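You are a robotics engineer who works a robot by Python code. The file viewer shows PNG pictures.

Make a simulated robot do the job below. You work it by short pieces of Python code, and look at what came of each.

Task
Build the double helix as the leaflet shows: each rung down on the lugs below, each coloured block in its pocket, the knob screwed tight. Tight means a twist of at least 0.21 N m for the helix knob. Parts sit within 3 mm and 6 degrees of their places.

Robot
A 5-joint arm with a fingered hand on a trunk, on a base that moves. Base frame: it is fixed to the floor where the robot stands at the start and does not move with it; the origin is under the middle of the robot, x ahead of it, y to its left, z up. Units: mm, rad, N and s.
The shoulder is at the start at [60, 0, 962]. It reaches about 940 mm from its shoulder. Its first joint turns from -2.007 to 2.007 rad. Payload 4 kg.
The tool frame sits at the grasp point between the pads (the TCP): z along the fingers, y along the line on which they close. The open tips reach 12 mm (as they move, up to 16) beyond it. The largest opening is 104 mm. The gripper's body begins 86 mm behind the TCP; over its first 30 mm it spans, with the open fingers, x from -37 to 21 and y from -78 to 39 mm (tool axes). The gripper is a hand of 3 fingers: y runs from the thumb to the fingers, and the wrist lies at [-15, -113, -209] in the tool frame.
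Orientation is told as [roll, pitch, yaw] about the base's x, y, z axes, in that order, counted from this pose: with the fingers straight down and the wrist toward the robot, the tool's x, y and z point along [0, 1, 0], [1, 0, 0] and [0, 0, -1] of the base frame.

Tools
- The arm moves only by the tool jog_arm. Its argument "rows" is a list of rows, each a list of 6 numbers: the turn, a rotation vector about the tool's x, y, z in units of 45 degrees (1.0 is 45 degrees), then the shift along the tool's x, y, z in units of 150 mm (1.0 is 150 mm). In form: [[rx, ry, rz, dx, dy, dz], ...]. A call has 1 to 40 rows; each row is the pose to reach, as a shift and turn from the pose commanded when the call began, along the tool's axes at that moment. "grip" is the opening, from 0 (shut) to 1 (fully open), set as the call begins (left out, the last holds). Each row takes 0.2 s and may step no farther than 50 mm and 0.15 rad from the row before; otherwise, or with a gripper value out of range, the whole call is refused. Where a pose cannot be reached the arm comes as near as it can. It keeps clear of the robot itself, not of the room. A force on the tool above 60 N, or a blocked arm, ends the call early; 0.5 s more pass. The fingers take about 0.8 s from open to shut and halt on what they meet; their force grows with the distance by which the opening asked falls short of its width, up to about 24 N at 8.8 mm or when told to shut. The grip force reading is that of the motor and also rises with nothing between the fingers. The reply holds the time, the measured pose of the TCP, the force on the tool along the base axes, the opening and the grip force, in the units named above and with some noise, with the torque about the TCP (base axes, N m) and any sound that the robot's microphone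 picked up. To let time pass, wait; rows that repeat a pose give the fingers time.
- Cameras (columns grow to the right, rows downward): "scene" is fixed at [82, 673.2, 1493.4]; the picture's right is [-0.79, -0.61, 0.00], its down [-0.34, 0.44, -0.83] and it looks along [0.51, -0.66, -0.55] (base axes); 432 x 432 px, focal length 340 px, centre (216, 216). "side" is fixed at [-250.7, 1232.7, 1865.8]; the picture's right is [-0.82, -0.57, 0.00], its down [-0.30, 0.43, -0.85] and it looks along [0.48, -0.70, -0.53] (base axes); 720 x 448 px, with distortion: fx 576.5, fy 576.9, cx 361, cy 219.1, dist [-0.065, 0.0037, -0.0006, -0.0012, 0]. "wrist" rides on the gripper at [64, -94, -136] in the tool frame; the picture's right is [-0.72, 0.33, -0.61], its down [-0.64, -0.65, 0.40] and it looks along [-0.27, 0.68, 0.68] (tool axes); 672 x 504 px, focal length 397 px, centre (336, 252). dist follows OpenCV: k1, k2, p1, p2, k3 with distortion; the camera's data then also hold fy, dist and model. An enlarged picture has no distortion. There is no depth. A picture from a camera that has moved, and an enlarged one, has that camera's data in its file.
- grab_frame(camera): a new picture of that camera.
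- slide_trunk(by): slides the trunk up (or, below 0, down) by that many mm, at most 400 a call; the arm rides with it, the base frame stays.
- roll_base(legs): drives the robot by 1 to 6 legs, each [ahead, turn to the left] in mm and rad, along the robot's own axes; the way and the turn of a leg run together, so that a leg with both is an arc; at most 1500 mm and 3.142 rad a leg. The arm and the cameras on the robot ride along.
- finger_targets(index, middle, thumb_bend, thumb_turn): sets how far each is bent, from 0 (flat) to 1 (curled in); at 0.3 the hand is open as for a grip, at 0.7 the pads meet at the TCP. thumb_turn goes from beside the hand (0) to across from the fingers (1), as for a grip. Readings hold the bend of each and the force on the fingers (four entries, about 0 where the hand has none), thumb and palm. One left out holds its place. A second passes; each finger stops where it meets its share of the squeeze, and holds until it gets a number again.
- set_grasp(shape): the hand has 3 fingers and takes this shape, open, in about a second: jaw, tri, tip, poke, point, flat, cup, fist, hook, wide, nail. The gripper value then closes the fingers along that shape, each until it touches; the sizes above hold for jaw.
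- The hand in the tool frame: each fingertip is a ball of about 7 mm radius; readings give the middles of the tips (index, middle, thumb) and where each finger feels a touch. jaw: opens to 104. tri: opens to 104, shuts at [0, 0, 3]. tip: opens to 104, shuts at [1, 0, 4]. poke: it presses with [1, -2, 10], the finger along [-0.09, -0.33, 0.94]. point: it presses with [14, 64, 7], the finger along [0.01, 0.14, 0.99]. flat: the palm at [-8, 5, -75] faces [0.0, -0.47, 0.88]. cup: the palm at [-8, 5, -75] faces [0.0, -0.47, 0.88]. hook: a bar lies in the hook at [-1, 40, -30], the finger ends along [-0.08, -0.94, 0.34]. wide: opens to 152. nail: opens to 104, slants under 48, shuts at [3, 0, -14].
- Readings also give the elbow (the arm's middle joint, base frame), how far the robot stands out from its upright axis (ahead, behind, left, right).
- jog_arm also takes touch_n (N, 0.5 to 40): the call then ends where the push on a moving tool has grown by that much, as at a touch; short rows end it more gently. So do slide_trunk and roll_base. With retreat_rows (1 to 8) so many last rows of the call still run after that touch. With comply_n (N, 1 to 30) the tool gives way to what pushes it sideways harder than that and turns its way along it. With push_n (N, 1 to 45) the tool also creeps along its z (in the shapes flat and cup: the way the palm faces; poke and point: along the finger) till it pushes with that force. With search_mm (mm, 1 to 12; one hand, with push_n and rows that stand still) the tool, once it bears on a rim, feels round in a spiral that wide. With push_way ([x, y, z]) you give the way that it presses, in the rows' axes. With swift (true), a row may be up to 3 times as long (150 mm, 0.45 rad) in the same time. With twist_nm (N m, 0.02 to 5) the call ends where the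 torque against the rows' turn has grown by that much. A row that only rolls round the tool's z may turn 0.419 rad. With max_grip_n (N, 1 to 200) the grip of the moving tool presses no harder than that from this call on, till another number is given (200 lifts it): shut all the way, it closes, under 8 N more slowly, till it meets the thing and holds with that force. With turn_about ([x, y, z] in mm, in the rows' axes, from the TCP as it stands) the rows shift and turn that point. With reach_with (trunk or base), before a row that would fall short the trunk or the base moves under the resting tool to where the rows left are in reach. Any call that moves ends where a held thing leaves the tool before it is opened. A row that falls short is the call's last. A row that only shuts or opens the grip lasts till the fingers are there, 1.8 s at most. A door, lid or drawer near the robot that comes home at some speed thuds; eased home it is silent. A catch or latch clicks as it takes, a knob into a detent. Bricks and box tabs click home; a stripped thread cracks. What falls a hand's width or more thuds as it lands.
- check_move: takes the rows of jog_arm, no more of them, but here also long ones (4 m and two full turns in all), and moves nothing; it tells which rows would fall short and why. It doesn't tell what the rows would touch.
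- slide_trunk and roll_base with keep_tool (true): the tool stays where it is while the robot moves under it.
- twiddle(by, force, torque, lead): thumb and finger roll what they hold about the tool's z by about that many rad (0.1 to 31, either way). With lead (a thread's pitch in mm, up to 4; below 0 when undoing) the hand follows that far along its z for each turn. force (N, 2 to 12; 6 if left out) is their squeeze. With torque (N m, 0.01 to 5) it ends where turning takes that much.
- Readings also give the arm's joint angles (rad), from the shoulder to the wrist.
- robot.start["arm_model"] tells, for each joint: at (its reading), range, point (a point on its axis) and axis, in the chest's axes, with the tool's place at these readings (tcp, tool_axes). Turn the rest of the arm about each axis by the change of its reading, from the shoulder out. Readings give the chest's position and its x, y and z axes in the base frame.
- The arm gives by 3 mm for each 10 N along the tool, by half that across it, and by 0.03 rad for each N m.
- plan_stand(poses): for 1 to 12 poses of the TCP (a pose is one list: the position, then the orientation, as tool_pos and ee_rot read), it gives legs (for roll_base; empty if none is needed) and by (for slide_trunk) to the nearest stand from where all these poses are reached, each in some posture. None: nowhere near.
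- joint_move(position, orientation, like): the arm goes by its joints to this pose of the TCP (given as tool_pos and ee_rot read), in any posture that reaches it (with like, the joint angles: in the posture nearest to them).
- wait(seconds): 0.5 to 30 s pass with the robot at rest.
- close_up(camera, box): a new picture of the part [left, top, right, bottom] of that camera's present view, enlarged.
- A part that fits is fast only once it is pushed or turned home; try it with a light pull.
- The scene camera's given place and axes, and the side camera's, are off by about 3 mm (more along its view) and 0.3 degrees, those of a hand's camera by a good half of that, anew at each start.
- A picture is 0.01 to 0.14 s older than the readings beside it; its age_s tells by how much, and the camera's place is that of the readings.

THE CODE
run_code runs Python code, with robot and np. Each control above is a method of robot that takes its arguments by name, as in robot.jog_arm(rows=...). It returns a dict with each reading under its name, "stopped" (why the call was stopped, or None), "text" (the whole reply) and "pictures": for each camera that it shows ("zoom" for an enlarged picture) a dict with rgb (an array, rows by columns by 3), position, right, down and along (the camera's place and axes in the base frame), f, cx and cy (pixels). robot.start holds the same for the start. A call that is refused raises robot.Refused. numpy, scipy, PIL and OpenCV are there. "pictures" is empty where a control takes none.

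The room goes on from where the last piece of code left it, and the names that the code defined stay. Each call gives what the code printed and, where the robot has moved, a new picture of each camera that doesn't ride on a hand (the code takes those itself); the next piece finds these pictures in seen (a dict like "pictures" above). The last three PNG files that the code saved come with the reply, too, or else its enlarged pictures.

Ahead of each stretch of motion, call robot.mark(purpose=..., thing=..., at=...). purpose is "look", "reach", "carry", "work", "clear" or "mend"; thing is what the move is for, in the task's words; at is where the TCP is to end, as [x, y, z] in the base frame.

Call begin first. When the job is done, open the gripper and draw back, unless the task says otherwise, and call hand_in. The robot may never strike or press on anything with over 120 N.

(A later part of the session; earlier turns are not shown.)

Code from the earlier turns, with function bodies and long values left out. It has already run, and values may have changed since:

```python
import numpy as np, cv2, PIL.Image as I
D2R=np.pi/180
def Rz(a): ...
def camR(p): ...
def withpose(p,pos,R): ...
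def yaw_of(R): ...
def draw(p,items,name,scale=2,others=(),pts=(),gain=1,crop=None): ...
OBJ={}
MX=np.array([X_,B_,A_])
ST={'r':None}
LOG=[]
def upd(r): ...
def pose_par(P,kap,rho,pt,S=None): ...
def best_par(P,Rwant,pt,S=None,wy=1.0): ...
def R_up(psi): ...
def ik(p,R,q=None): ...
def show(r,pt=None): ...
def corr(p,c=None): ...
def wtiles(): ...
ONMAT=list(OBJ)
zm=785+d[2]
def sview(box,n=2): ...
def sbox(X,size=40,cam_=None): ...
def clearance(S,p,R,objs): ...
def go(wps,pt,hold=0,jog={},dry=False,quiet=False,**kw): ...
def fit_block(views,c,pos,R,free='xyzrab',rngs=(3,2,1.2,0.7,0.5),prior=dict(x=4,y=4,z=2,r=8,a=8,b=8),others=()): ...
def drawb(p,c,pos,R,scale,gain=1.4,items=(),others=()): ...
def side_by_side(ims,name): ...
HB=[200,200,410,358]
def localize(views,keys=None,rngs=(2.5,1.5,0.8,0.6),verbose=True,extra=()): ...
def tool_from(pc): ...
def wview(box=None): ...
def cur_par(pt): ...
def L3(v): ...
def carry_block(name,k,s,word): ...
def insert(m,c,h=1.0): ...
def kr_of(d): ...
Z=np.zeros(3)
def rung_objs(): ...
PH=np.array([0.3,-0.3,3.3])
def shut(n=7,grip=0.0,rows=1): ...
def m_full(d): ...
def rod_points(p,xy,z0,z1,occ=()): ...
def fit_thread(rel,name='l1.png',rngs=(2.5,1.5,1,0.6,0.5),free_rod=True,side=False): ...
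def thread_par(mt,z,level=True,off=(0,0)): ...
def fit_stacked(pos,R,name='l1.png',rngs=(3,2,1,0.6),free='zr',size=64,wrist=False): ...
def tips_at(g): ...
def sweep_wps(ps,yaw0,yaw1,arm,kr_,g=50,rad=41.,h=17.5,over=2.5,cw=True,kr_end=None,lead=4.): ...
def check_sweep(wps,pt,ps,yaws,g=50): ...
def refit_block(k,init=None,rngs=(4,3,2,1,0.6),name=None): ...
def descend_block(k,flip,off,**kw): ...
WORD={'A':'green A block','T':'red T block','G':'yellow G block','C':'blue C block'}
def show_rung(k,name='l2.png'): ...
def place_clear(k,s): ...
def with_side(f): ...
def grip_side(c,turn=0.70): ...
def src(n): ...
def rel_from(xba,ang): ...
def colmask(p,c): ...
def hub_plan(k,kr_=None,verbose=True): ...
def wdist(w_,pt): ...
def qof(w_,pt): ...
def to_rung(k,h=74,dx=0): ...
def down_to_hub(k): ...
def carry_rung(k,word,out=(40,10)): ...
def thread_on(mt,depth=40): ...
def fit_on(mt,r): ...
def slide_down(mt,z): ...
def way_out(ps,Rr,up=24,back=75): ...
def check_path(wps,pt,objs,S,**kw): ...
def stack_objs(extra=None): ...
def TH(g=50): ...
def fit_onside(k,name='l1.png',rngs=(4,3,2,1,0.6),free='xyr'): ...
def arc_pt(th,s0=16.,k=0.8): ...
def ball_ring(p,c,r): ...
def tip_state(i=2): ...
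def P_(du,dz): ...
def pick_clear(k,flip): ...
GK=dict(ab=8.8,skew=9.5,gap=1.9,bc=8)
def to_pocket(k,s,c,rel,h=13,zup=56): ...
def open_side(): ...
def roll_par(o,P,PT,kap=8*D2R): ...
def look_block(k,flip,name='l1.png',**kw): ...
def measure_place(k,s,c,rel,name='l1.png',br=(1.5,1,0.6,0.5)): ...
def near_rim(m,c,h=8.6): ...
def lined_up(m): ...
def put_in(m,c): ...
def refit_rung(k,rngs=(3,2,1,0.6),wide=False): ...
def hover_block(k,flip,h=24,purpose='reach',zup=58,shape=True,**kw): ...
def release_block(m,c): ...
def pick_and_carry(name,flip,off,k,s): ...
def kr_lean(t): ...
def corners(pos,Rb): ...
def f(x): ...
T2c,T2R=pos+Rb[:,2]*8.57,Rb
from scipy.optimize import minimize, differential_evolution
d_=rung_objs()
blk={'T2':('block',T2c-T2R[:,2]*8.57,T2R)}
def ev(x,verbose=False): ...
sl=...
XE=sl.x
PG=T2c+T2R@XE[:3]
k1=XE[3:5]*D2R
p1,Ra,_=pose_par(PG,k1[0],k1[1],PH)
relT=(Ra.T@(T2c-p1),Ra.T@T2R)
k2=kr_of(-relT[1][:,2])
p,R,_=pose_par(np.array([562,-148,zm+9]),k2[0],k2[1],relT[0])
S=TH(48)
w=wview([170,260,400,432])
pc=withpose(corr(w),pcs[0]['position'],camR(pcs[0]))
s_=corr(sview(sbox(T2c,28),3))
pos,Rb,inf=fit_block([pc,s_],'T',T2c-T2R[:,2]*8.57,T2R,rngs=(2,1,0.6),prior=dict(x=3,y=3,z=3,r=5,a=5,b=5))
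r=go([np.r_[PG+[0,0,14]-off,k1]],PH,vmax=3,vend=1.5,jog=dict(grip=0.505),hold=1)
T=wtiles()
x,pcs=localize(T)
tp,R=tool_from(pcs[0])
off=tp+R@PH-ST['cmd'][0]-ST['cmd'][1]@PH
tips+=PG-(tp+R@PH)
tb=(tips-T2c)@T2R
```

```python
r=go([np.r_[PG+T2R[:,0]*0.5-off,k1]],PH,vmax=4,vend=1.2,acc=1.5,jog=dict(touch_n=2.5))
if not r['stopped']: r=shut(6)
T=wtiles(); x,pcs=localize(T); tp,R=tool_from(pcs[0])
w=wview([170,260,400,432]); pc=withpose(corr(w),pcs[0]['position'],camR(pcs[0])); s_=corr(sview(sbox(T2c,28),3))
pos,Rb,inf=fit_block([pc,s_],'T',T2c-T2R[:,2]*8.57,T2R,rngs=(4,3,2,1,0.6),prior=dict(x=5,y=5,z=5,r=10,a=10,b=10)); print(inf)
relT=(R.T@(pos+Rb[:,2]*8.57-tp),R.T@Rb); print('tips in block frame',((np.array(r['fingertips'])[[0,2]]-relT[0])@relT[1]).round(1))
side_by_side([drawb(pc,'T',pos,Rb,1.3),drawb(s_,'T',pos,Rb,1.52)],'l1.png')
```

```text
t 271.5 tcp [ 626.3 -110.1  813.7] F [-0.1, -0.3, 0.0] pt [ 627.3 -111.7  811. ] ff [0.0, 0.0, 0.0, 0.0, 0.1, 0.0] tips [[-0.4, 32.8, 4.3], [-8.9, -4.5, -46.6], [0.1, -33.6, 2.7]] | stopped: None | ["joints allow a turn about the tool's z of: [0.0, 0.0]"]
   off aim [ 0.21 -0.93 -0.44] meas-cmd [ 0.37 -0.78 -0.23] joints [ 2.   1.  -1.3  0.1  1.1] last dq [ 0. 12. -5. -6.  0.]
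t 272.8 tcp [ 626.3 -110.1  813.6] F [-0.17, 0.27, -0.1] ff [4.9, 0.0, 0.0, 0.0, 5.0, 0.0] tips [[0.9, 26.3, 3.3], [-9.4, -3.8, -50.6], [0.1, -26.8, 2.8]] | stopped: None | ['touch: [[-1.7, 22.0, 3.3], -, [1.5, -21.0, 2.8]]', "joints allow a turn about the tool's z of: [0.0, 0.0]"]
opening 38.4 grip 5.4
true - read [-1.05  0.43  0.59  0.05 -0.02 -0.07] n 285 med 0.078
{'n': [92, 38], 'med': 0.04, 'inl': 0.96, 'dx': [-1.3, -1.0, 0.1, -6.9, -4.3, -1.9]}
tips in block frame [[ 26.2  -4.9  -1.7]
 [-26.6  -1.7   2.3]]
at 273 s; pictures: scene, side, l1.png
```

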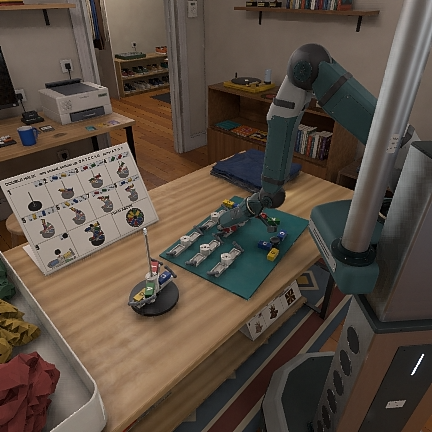

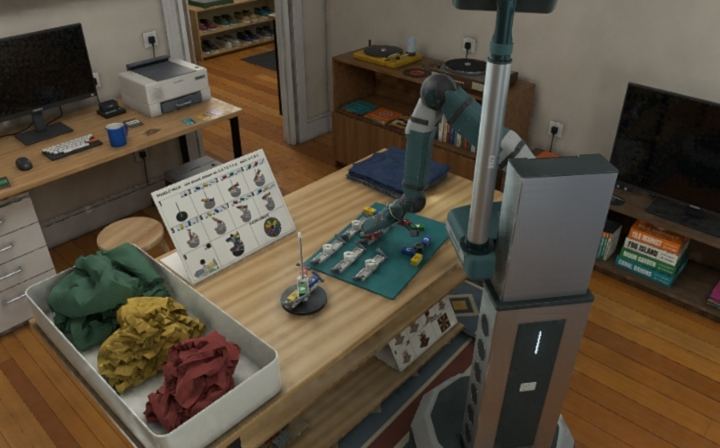

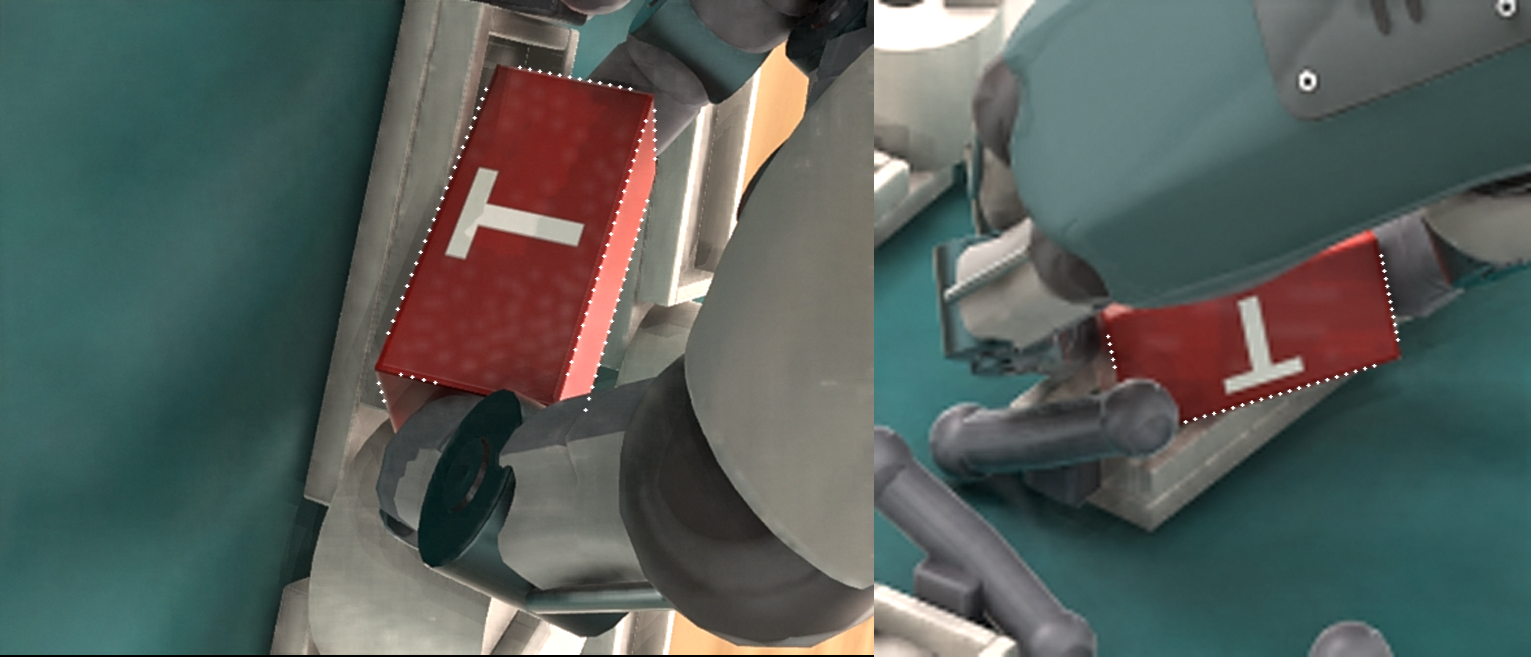

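```python
k2=kr_of(-relT[1][:,2]); SETD=np.array([562,-148,zm+8.57]); p,R,_=pose_par(SETD,k2[0],k2[1],relT[0]); S=TH(42)
c=clearance(S,p,R,rung_objs()); print(np.degrees(k2).round(),'yaw %.0f'%yaw_of(R@relT[1]),c,'lowest %.1f'%((S[:,:3]@R.T+p)[:,2]-S[:,3]-zm).min()); assert min(v[0] for v in c.values())>6
C=cur_par(relT[0]); a=C.copy(); a[2]+=28; b=np.r_[590,-132,zm+62,(C[3]+k2[0])/2-0.15,(C[4]+k2[1])/2]; c_=np.r_[SETD[:2]+[3,0],zm+46,k2]; e_=np.r_[SETD+[0,0,9],k2]
print(check_path([a,b,c_,e_],relT[0],rung_objs(),S,blend=[10,30,15]))
r=go([a,b,c_,e_],relT[0],blend=[10,30,15],vmax=32,acc=8,vend=2.5)
T=wtiles(); x,pcs=localize(T); tp,R=tool_from(pcs[0]); cur_par(Z)
w=wview([170,260,400,432]); pc=withpose(corr(w),pcs[0]['position'],camR(pcs[0])); Rb=R@relT[1]; pos=tp+R@relT[0]-Rb[:,2]*8.57; s_=corr(sview(sbox(pos+[0,0,8],28),3))
pos,Rb,inf=fit_block([pc,s_],'T',pos,Rb,rngs=(3,2,1,0.6),prior=dict(x=5,y=5,z=5,r=10,a=10,b=10)); print(inf,'bottom',(pos-[0,0,zm]).round(1),'normal',Rb[:,2].round(2),'yaw %.1f'%yaw_of(Rb))
print('tip heights',(np.array(r['fingertips'])@R.T+tp)[:,2]-zm)
side_by_side([drawb(pc,'T',pos,Rb,1.3),drawb(s_,'T',pos,Rb,1.52)],'l1.png')
```

```text
[49. 58.] yaw -46 {'C4': (11.8, 25), 'A3': (29.9, 49), 'R6': (31.3, 0)} lowest -0.7
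{'R6': (6.0, 18, 0, 23), 'R3': (17.8, 9, 0, 23), 'C4': (18.4, 25, 22, 23), 'R6b-1': (32.4, 18, 0, 23)}
t 277.9 tcp [ 557.6 -152.6  807.4] F [-0.3, 0.7, -0.2] pt [ 561.6 -148.7  805.1] ff [5.1, 0.0, 0.0, 0.1, 5.2, 0.0] tips [[0.9, 26.3, 3.3], [-8.4, -2.9, -58.7], [-0.3, -27.0, 3.0]] | stopped: None | ['touch: [[-1.0, 20.5, 4.0], -, [-0.3, -22.1, 3.3]]', "joints allow a turn about the tool's z of: [0.0, 0.0]"]
   off aim [-0.4  -0.66 -0.14] meas-cmd [ 0.12 -0.74  0.42] joints [ 1.4 -1.9  0.4  1.  -5.5] last dq [  0.  52. -21. -31.   0.]
true - read [-0.66  0.66 -0.48  0.06 -0.04 -0.21] n 397 med 0.072
{'n': [91, 99], 'med': 0.067, 'inl': 0.96, 'dx': [-0.7, -0.0, -0.6, 1.1, -0.9, -0.9]} bottom [ 560.5 -148.2    8.2] normal [-0.    0.02  1.  ] yaw -44.8
tip heights [15.81017745 59.47706766 19.26528416]
at 278 s; pictures: scene, side, l1.png
```

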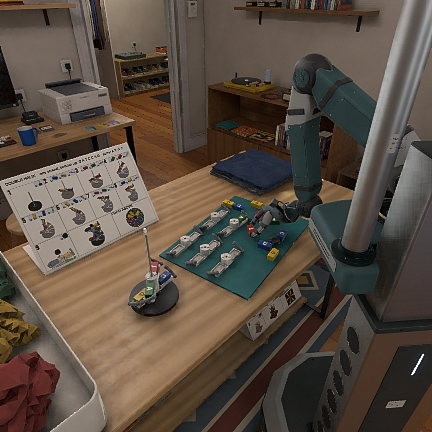

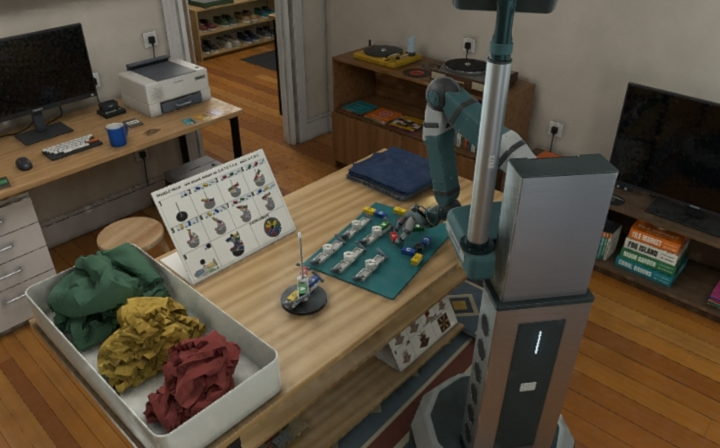

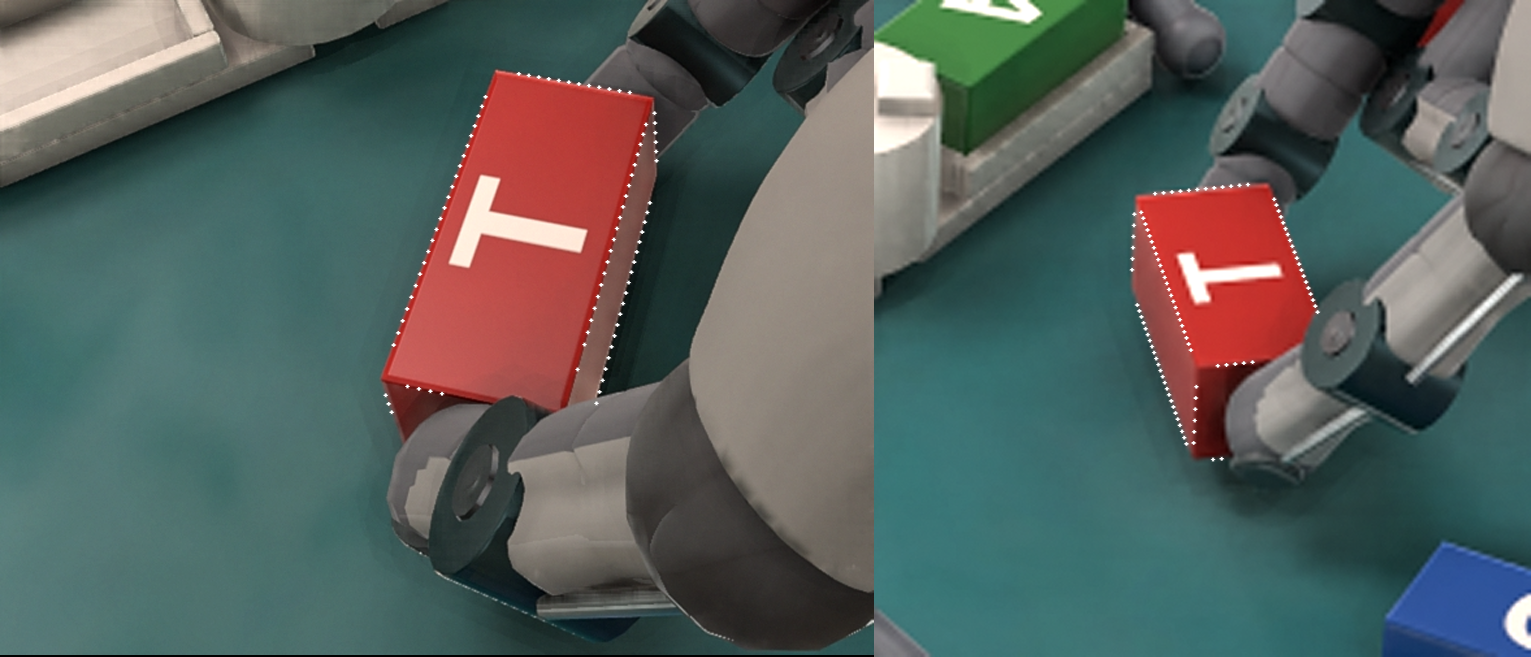

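```python
C=cur_par(PH); e_=C.copy(); e_[2]-=6.3
r=go([e_],PH,vmax=3,vend=1,acc=1,jog=dict(touch_n=2.5))
r=upd(robot.jog_arm(rows=[[0]*6],grip=0.52,max_grip_n=200)); show(r)
OBJ['T2']=['block',np.r_[pos[:2],zm],Rz(yaw_of(Rb)*D2R)]; ONMAT.append('T2'); refit_block('T2'); refit_rung('R6')
print([ (L['t'],L['bend']) for L in LOG if 260<L['t']<265])
w=corr(wview([170,260,400,432])); I.fromarray(drawb(w,'T',OBJ['T2'][1],OBJ['T2'][2],1.2)).save('l1.png')
```

```text
t 279.5 tcp [ 557.9 -153.3  802.6] F [1.6, 0.0, 1.4] pt [ 559.4 -151.4  800.3] ff [7.5, 0.0, 0.0, 0.0, 5.7, 0.1] tips [[-0.2, 25.6, 3.8], [-8.4, -2.9, -58.7], [-0.3, -27.0, 3.0]] | stopped: stopped in row 4: the force on the tool changed by as much as was asked; the commanded pose now lies on the row's line, as far along as the tool got | ['touch: [[-2.3, 22.0, 5.3], -, [0.3, -22.3, 3.3]]', "joints allow a turn about the tool's z of: [0.0, 0.0]", "stopped in row 4: the force on the tool changed by as much as was asked; the commanded pose now lies on the row's line, as far along as the tool got"]
   off aim [ 0.43 -1.45  1.93] meas-cmd [ 0.34 -1.65  0.25] joints [ 3.2 -0.9 -0.6 -0.2 -8.1] last dq [-0. 11. -6. -5.  0.]
t 281.0 tcp [ 558.3 -153.1  802.8] F [-0.26, 0.52, 1.94] ff [2.0, 0.1, 0.1, 0.0, 0.1, 0.0] tips [[-0.2, 36.9, 3.4], [-9.0, -3.3, -48.5], [0.1, -36.1, 3.2]] | stopped: None | ['touch: [[-5.3, 40.4, 10.6], -, -]', "joints allow a turn about the tool's z of: [0.0, 0.0]"]
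T2 [ 559.9 -148.8  787.7] -43.6 {'n': [100], 'med': 0.092, 'inl': 0.98, 'dx': [-0.6, -0.6, 1.2]}
R6 [ 631.1 -147.7  787.7] 88.0 {'n': 107, 'med': 0.038, 'inl': 0.87, 'dx': array([ 0.03, -0.01,  0.11])}
[(261.0, [0.74, 0.76, 0.72, 0.77]), (264.0, [0.74, 0.76, 0.7, 0.8])]
at 281 s; pictures: scene, side, l1.png
```

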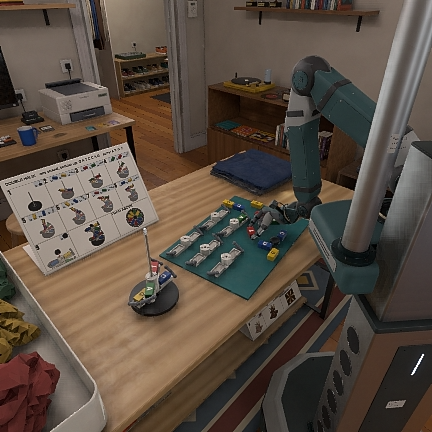

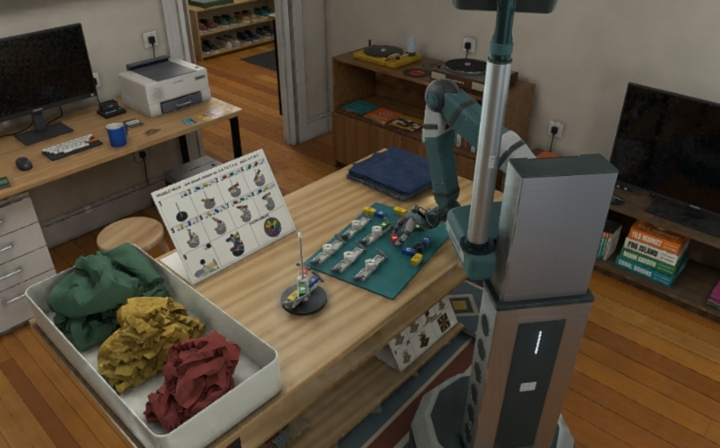

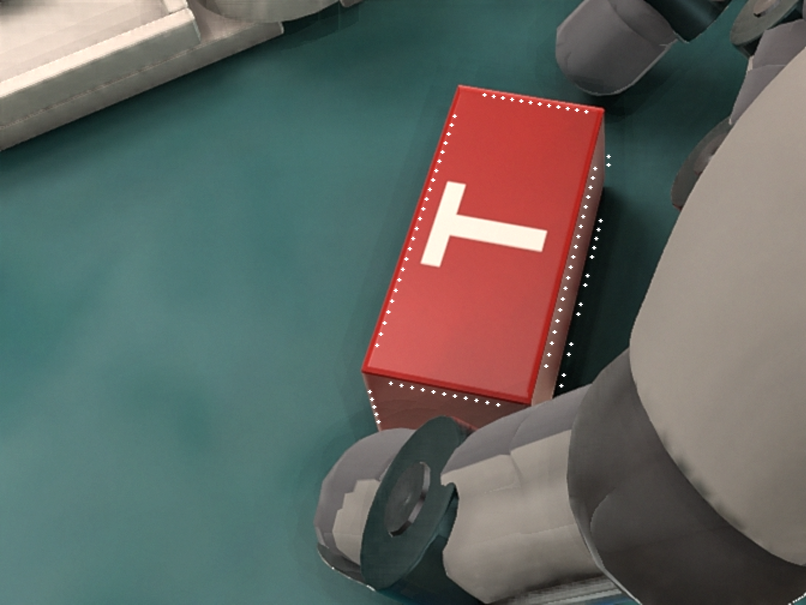

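```python
def side_grasp(k,flip,bc=8.,gap=2.0,ab=9.3,skew=7.):
    o=OBJ[k]; ix=ST['r']['fingertips'][0][0]
    if ST['r']['shape']!='fingers' or not 4<ix<7: ix=5.0
    psi=yaw_of(o[2])*D2R+np.pi*flip-skew*D2R
    pt=MX.T@np.array([ix+7.2+10.1+gap+(bc+1.5)*np.tan(skew*D2R),bc,ab]); return o[1],R_up(psi),pt
def to_side():
    r=upd(robot.finger_targets(middle=0.76,thumb_turn=0.55)); show(r); print(r['bend'])
    r=upd(robot.finger_targets(index=0.745,thumb_bend=0.78,thumb_turn=0.55)); show(r); print(r['bend']); return r
P,R,pt=side_grasp('T2',0,**GK); tg,_=best_par(P+[0,0,46],R,pt); print(np.degrees(tg[3:]))
robot.mark(purpose='mend',thing=WORD['T'],at=L3(P-R@pt))
C=cur_par(pt); a=C.copy(); a[2]+=36
print(check_path([a,tg],pt,rung_objs(),TH(58),blend=12))
r=go([a,tg],pt,blend=12,vmax=30,acc=8)
r=to_side()
off=look_block('T2',0,**GK)
```

```text
[5.57284365e-13 4.47182016e+01]
{'T2': (8.1, 18, 0, 11), 'C4': (17.1, 21, 0, 11), 'R6': (27.0, 0, 0, 11), 'R6b-1': (31.4, 0, 2, 11)}
t 283.7 tcp [ 534.8 -158.6  842.2] F [0.2, -0.2, 0.2] pt [ 560.2 -149.4  833.4] ff [0.0, 0.0, 0.1, 0.0, 0.0, 0.0] tips [[-0.2, 33.5, 3.9], [-9.0, -3.3, -48.5], [0.7, -34.8, 3.9]] | stopped: None | ["joints allow a turn about the tool's z of: [0.0, 0.0]"]
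   off aim [ 0.25 -0.61 -0.27] meas-cmd [ 0.29 -0.4  -0.33] joints [ 0.9  1.4 -1.4 -0.6 -3.9] last dq [  1.  24. -56. 103. -20.]
t 285.0 tcp [ 535.1 -158.6  842.4] F [0.1, 0.26, -0.27] ff [0.0, 0.0, 0.0, 0.0, 0.0, 0.0] tips [[-0.2, 24.4, 23.3], [-9.2, 11.9, -30.4], [33.0, -29.9, -21.9]] | stopped: None | []
[0.49, 0.86, 0.47, 0.8]
t 286.3 tcp [ 535.1 -158.6  842.4] F [0.25, -0.11, -0.02] ff [0.0, 0.1, 0.1, 0.1, 0.0, 0.1] tips [[5.8, -0.0, -3.1], [-9.3, 1.6, -12.2], [45.3, 11.9, -4.5]] | stopped: None | []
[0.74, 0.77, 0.78, 0.67]
T2 [ 560.  -148.8  787.7] -43.4 {'n': [126], 'med': 0.124, 'inl': 0.94, 'dx': [0.0, 0.1, 0.1]}
true - read [ 0.21  0.16 -0.8  -0.09 -0.23  0.06] n 352 med 0.124
wrist fit {'n': [49], 'med': 0.033, 'inl': 1.0, 'dx': [-0.3, 0.5, 0.1]}
true-cmd [ 0.82 -0.66 -0.45] {'T2': (-1.8, 41), 'A3': (25.1, 35), 'R6': (30.9, 40)}
Traceback (most recent call last):
  File "code164", line 15, in <module>
    off=look_block('T2',0,**GK)
  File "code142", line 11, in look_block
    assert all(v[0]>2.5 for j,v in c.items() if j!=k) and c[k][0]>0.5
           ^^^^^^^^^^^^^^^^^^^^^^^^^^^^^^^^^^^^^^^^^^^^^^^^^^^^^^^^^^
AssertionError
at 286 s; pictures: scene, side, l1.png
```

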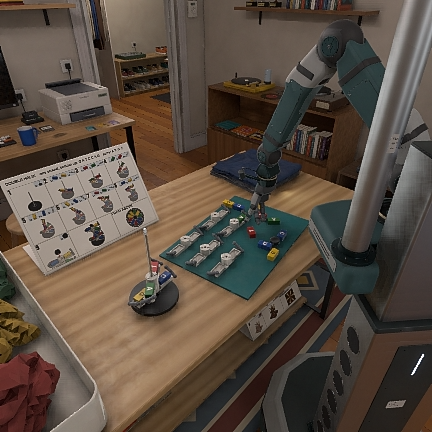

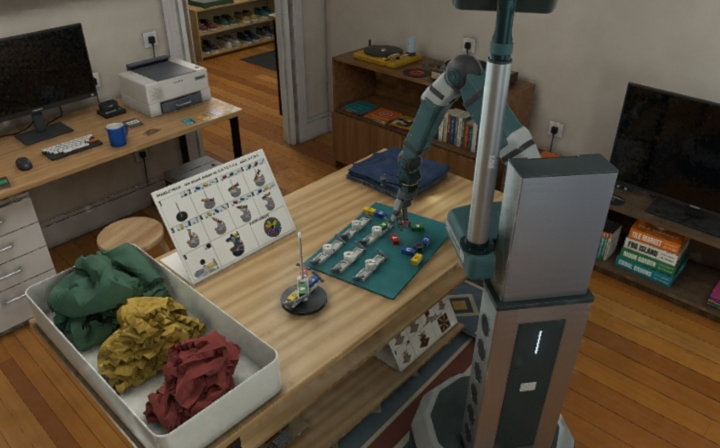

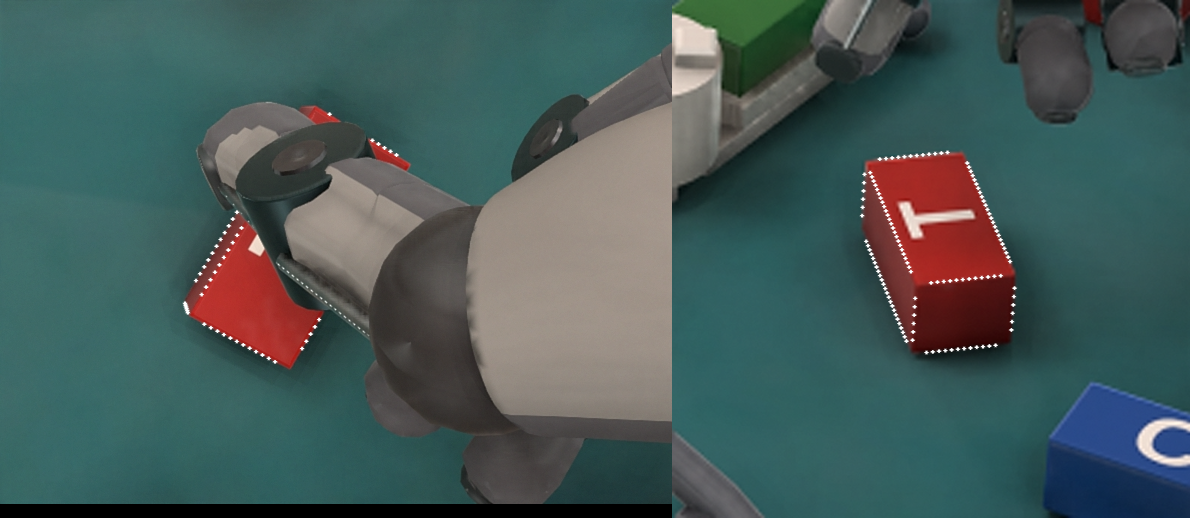

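```python
P,R,pt=side_grasp('T2',0,**GK); tg,_=best_par(P+[0,0,22],R,pt)
r=go([tg],pt,vmax=8,vend=3,acc=5); print(r['bend'])
off=look_block('T2',0,**GK)
```

```text
t 287.6 tcp [ 534.  -158.5  817.6] F [0.9, -0.2, -0.7] pt [ 560.1 -148.9  808.9] ff [0.0, 0.1, 0.1, 0.0, 0.1, 0.0] tips [[5.8, -0.0, -3.1], [-9.7, 0.5, -8.8], [48.7, 14.5, -5.5]] | stopped: None | ["joints allow a turn about the tool's z of: [0.0, 0.0]"]
   off aim [ 0.44 -0.64 -0.74] meas-cmd [ 0.24 -1.   -0.78] joints [ 2.3  0.8  3.4 -9.9  1.6] last dq [ -0.  30.  -7. -23.  -1.]
[0.74, 0.76, 0.77, 0.61]
T2 [ 560.  -148.8  787.7] -43.4 {'n': [126], 'med': 0.115, 'inl': 0.95, 'dx': [0.3, -0.5, -0.0]}
true - read [-0.48  0.25  0.65 -0.02 -0.25  0.03] n 291 med 0.111
wrist fit {'n': [47], 'med': 0.033, 'inl': 1.0, 'dx': [-0.4, 0.5, -0.1]}
true-cmd [ 0.39 -0.68 -0.37] {'T2': (1.3, 41), 'A3': (25.1, 35), 'R6': (26.7, 40)}
at 288 s; pictures: scene, side, l1.png
```

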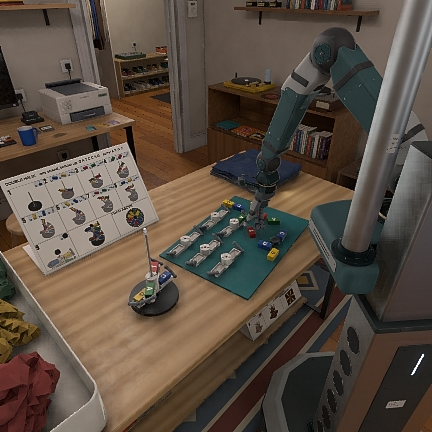

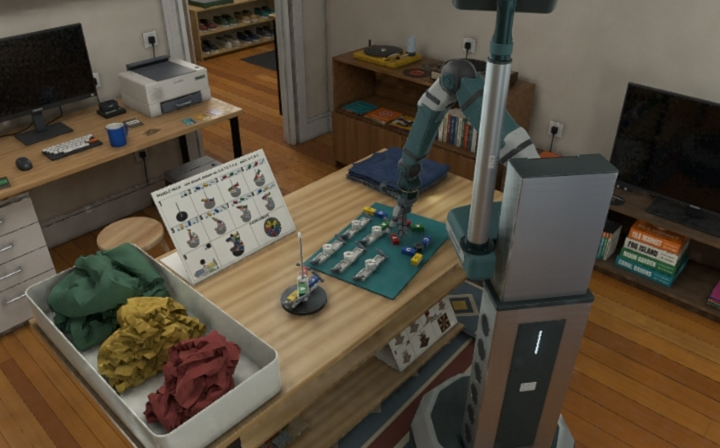

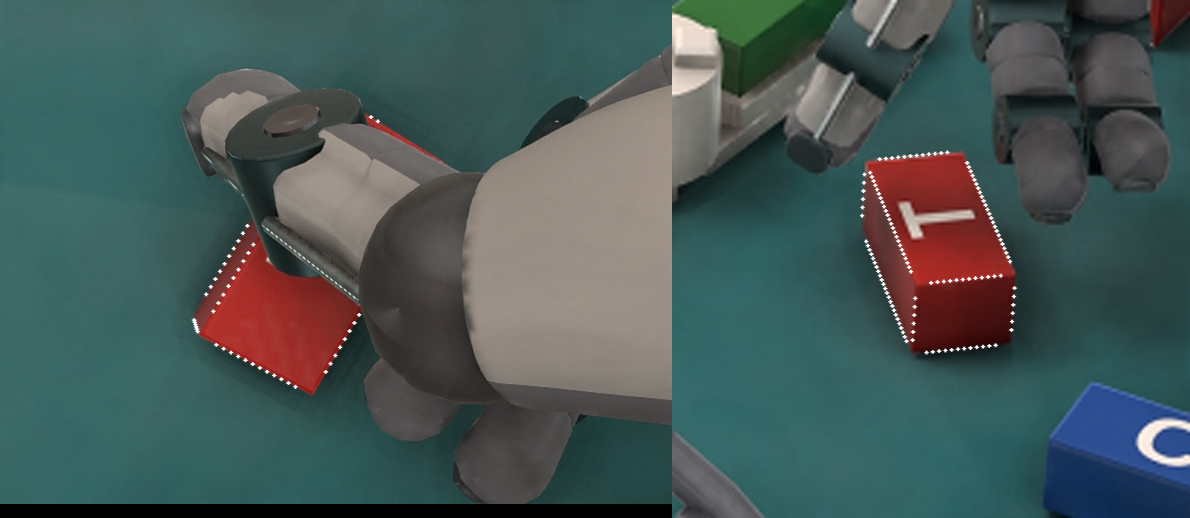

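```python
def fstate(r):
    T_=np.array(r['fingertips'])@MX.T; tc=r.get('touch') or [None]*3
    print('  t %.1f'%r['t'],r['bend'],'ff',r['finger forces'][0],r['finger forces'][4],'idx',T_[0].round(1),'th',T_[2].round(1),'touch',[None if t is None else (MX@t).round(1).tolist() for t in (tc[0],tc[2])])
def still(n=4,**kw):
    r=upd(robot.jog_arm(rows=[[0]*6]*n,**kw)); fstate(r); return r
r=descend_block('T2',0,off,**GK); ims=[]
if not r['stopped']:
    r=upd(robot.finger_targets(thumb_turn=0.685)); fstate(r); ims.append(draw(corr(wview(HB)),[],None,0.8))
    for i in range(2): r=still(4); ims.append(draw(corr(wview(HB)),[],None,0.8))
    side_by_side(ims,'l1.png')
```

```text
t 288.8 tcp [ 531.4 -158.8  795.4] F [-0.1, 0.1, -0.4] pt [ 557.5 -149.2  786.7] ff [0.0, 0.1, 0.0, 0.0, 0.1, 0.0] tips [[5.8, -0.0, -3.1], [-9.7, 0.5, -8.8], [48.7, 14.5, -5.5]] | stopped: None | ["joints allow a turn about the tool's z of: [0.0, 0.0]"]
   off aim [-1.79 -1.52 -1.12] meas-cmd [-1.71 -1.49 -1.05] joints [  4.2  -0.3   9.  -14.3  -2.6] last dq [ -0.  41. -13. -28.   0.]
  t 290.1 [0.74, 0.76, 0.77, 0.73] ff 4.2 4.7 idx [ 4.9 -0.5 -2.6] th [41.3  9.4 -2.9] touch [[9.8, -0.3, -3.0], [32.0, 10.5, -9.8]]
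  t 291.3 [0.74, 0.76, 0.77, 0.74] ff 7.6 7.5 idx [ 6.2  0.3 -2.6] th [40.5  7.6 -4.1] touch [[9.6, 0.3, -2.6], [32.2, 8.6, -10.1]]
  t 292.3 [0.74, 0.76, 0.78, 0.7] ff 2.9 2.8 idx [ 6.  -1.1 -1.2] th [42.4  9.7 -4.1] touch [[14.2, 19.4, -6.2], [33.7, 10.3, -9.7]]
at 292 s; pictures: scene, side, l1.png
```

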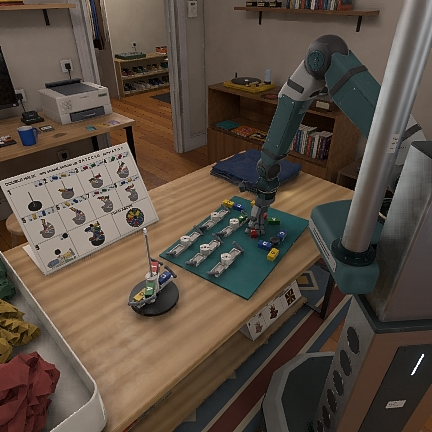

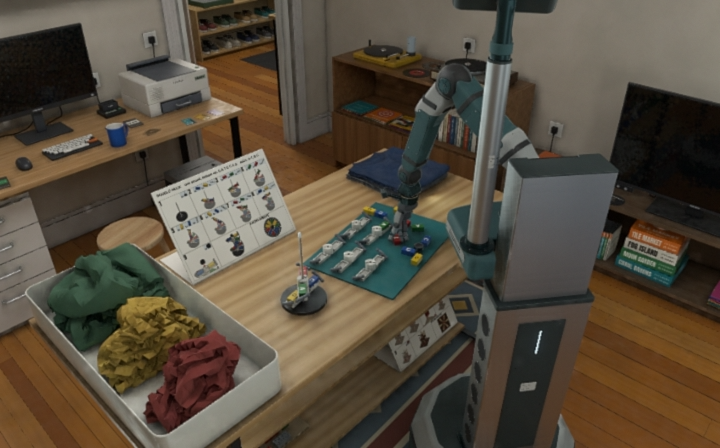

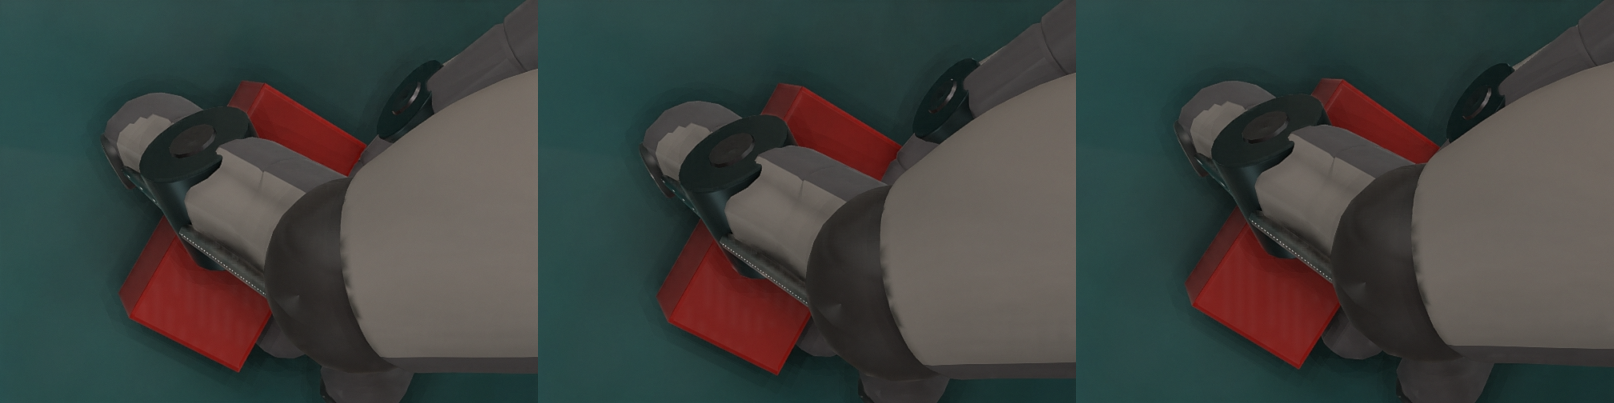

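```python
m=carry_block('T2','R6',1,WORD['T']); fstate(ST['r'])
```

```text
gripped at [23.3  6.4  9.3] {'n': [53], 'med': 0.133, 'inl': 0.77, 'dx': [-0.4, -0.7, -0.7]}
tilt left [0.3 0.  0. ] rho -75.0
t 297.2 tcp [ 654.9 -115.1  815.2] F [0.3, 0.3, 0.4] pt [ 633.2 -105.8  805. ] ff [2.8, 0.0, 0.0, 0.1, 2.8, 0.1] tips [[6.0, -1.1, -1.2], [-9.7, 0.5, -8.8], [42.4, 9.7, -4.1]] | stopped: None | ['touch: [[14.5, 12.1, -17.1], -, [33.8, 3.3, -14.2]]', "joints allow a turn about the tool's z of: [0.0, 0.0]"]
   off aim [ 0.72  0.36 -0.15] meas-cmd [ 0.29  0.02 -0.17] joints [ 0.2  2.  -3.6  3.4  1.8] last dq [ -1.  52. -16. -36.  -4.]
block in pocket frame: along 2.61 across -0.49 up 13.61 yaw -0.7 roll 0.2 pitch 1.4 | hand [23.3  6.9  8.8] [ 6.9 -2.5 -1.1] {'n': [53, 62], 'med': 0.088, 'inl': 0.9, 'dx': [-0.3, 0.0, 0.5, 0.9, -0.1, -0.7]} | rung [ 0.01 -0.01 -0.01] 80 0.91
  t 297.2 [0.74, 0.76, 0.77, 0.7] ff 2.8 2.8 idx [ 6.  -1.1 -1.2] th [42.4  9.7 -4.1] touch [[14.5, 20.0, -6.4], [33.8, 11.2, -9.4]]
at 297 s; pictures: scene, side, l1.png
```

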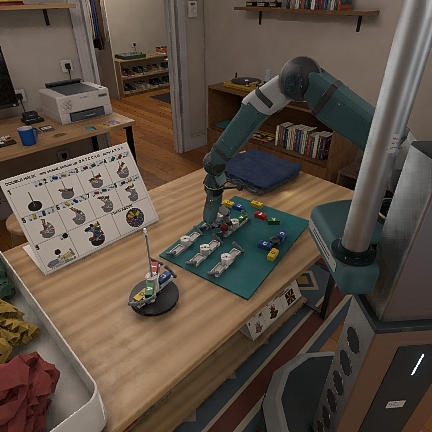

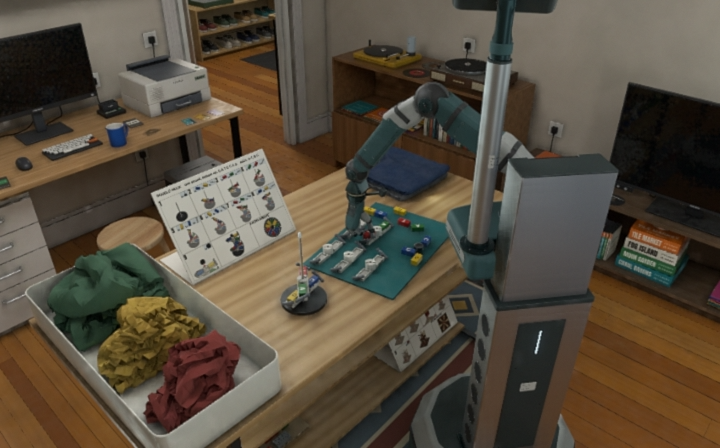

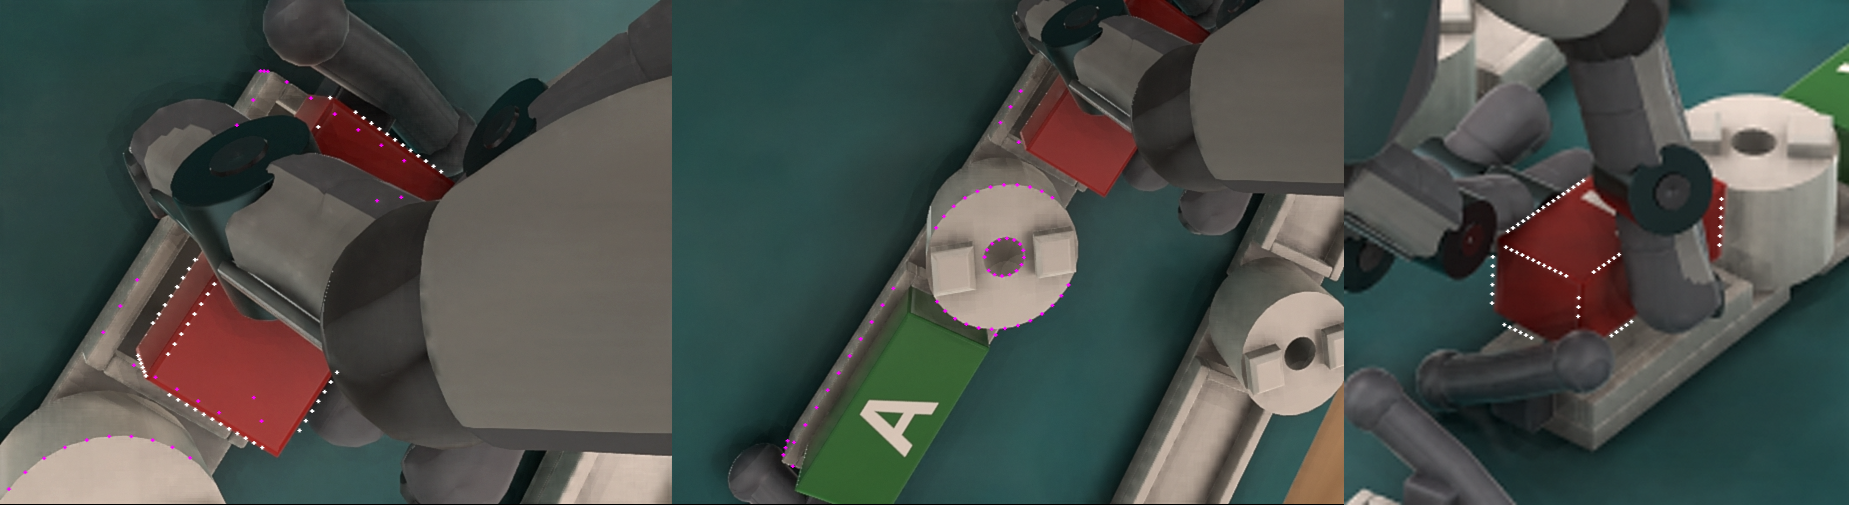

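```python
def put_in(m,c):
    if not lined_up(m): m=near_rim(m,c)
    if not lined_up(m): m=near_rim(m,c,h=8.2)
    ia=(MX@ST['r']['fingertips'][0])[2]; h=float(np.clip(13.0-((MX@m['rel'][0])[2]-ia),1.8,3.3)); print('release height %.1f'%h)
    if lined_up(m): m=insert(m,c,h=h)
    else: print('NOT lined up')
    return m
m=put_in(m,'T'); fstate(ST['r'])
```

```text
t 297.9 tcp [ 654.8 -116.9  810.1] F [-0.5, 0.2, -0.8] pt [ 633.2 -106.5  800.4] ff [2.9, 0.1, 0.0, 0.1, 2.8, 0.0] tips [[6.0, -1.1, -1.2], [-9.7, 0.5, -8.8], [42.4, 9.7, -4.1]] | stopped: None | ['touch: [[16.0, 11.3, -17.2], -, [33.7, 2.9, -14.4]]', "joints allow a turn about the tool's z of: [0.0, 0.0]"]
   off aim [ 0.64  0.52 -0.28] meas-cmd [ 0.66  0.56 -0.3 ] joints [-0.9  2.6 -4.5  2.9  0.7] last dq [  3.   7.   3. -10. -17.]
block in pocket frame: along 0.13 across 0.00 up 8.39 yaw -0.2 roll 0.1 pitch 3.0 | hand [23.1  7.3  9.3] [ 6.5 -2.5 -2.7] {'n': [55, 56], 'med': 0.054, 'inl': 0.95, 'dx': [0.1, -0.0, -0.5, -0.0, -0.1, 0.9]} | rung [0. 0. 0.] 84 0.89
release height 2.5
t 299.0 tcp [ 653.2 -116.8  804.5] F [0.8, -0.4, -0.2] pt [ 631.9 -106.   794.3] ff [2.9, 0.1, 0.1, 0.1, 2.7, 0.0] tips [[6.0, -1.1, -1.2], [-9.7, 0.5, -8.8], [42.4, 9.7, -4.1]] | stopped: None | ['touch: [[14.1, 11.7, -15.9], -, [34.1, 2.5, -13.8]]', "joints allow a turn about the tool's z of: [0.0, 0.0]"]
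   off aim [-0.91  0.8  -0.02] meas-cmd [-0.92  0.7  -0.05] joints [-1.1 -1.8  4.1 -3.   5.3] last dq [-0.  9. -3. -6.  0.]
block in pocket frame: along 0.64 across -0.10 up 2.43 yaw 0.1 roll -0.6 pitch 2.6 | hand [23.   7.3  9.5] [ 7.3 -1.8 -2.3] {'n': [53, 45], 'med': 0.09, 'inl': 1.0, 'dx': [-0.2, -0.0, -0.2, 1.0, -0.7, 0.4]} | rung [-0.61 -0.53  0.62] 81 0.94
  t 299.0 [0.74, 0.76, 0.77, 0.7] ff 2.9 2.7 idx [ 6.  -1.1 -1.2] th [42.4  9.7 -4.1] touch [[14.1, 18.9, -5.7], [34.1, 10.3, -9.5]]
at 299 s; pictures: scene, side, l1.png
```

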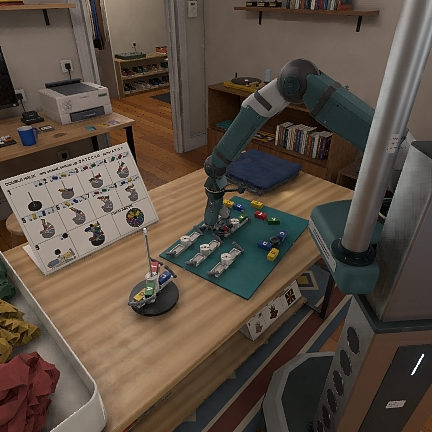

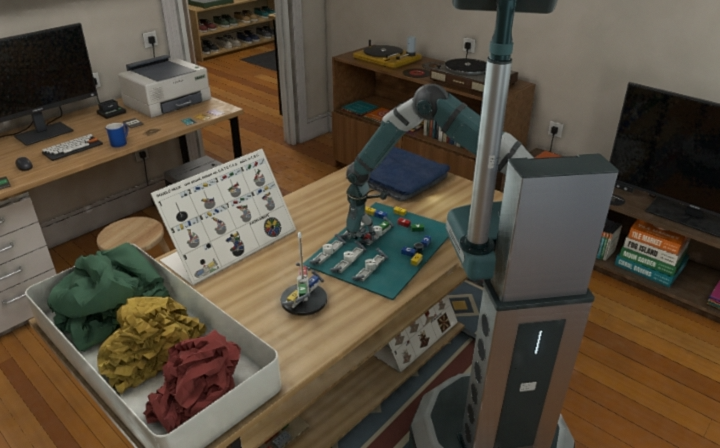

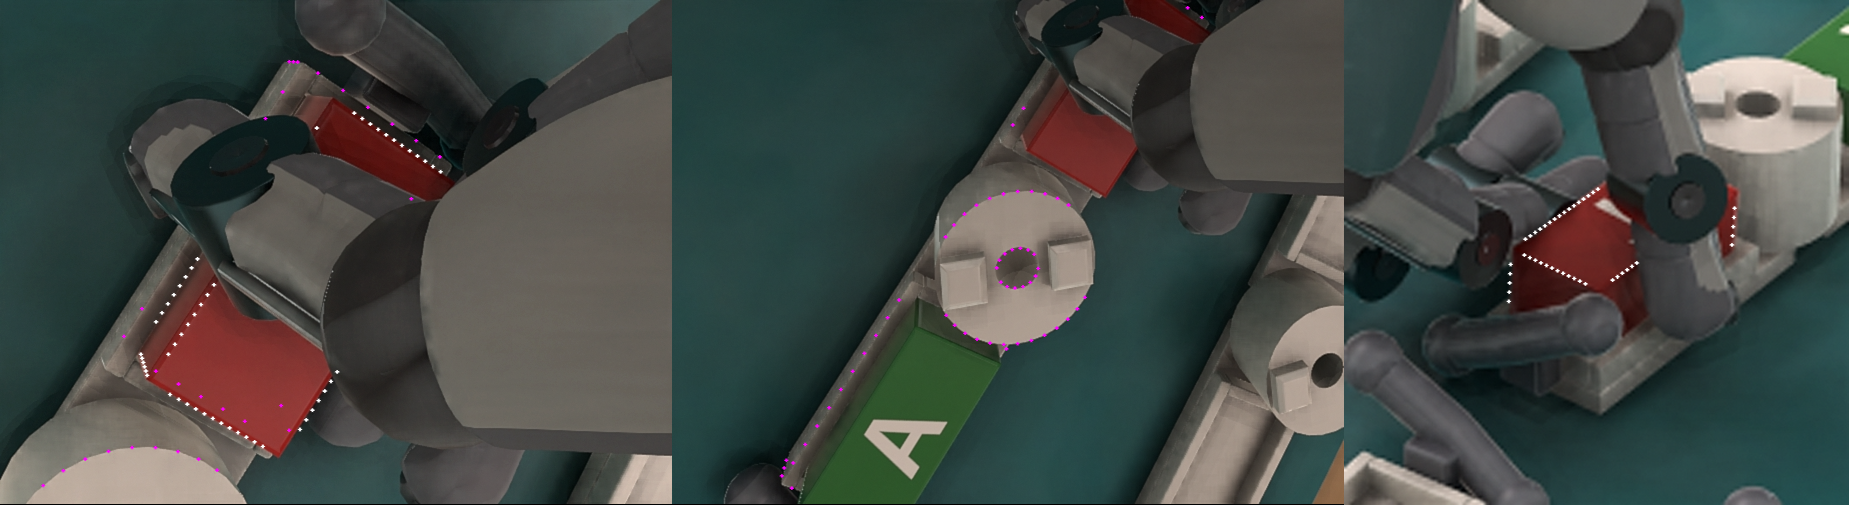

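```python
if release_block(m,'T'):
    refit_rung('R6'); P,p,R=hub_plan('R6')
    robot.mark(purpose='reach',thing='third rung',at=L3(p))
    r=to_rung('R6'); show_rung('R6')
```

```text
t 300.0 tcp [ 653.3 -117.1  804.2] F [0.08, 0.1, -0.01] ff [0.0, 0.1, 0.0, 0.1, 0.0, 0.0] tips [[5.3, -1.1, -3.2], [-9.7, 0.5, -8.8], [51.9, 8.9, -8.0]] | stopped: None | []
[0.74, 0.76, 0.75, 0.59]
R6 [ 630.1 -148.2  787.7] 88.9 {'n': 57, 'med': 0.092, 'inl': 0.89, 'dx': array([-0.42,  0.02,  0.29])}
R6 closing line azimuth -39.3 (rung 88.9) lands at 130.2 {'R6b1': (6.1, 18), 'R6': (6.6, 18), 'R6b-1': (6.9, 44)}
t 305.2 tcp [ 629.7 -150.   863.2] F [0.8, 0.3, -0.1] pt [ 630.7 -148.3  860.5] ff [0.1, 0.0, 0.0, 0.0, 0.0, 0.0] tips [[5.3, -1.1, -3.2], [-9.7, 0.5, -8.8], [52.1, 7.1, -8.1]] | stopped: None | ["joints allow a turn about the tool's z of: [0.0, 0.0]"]
   off aim [ 0.61 -0.16 -1.18] meas-cmd [ 0.58  0.68 -1.04] joints [-1.   5.7 -1.1 -8.8  2.4] last dq [  4.  10.  14. -45.  57.]
R6 [ 630.  -148.2  787.7] 89.0 {'n': 87, 'med': 0.068, 'inl': 0.83, 'dx': array([-0.04, -0.05,  0.06])}
  block -1 A height/tilts off the seat {'n': [72], 'med': 0.043, 'inl': 0.88, 'dx': [1.2, -1.6, 0.2]}
  block 1 T height/tilts off the seat {'n': [76], 'med': 0.051, 'inl': 0.91, 'dx': [0.7, -1.0, -0.4]}
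at 305 s; pictures: scene, side, l2.png
```

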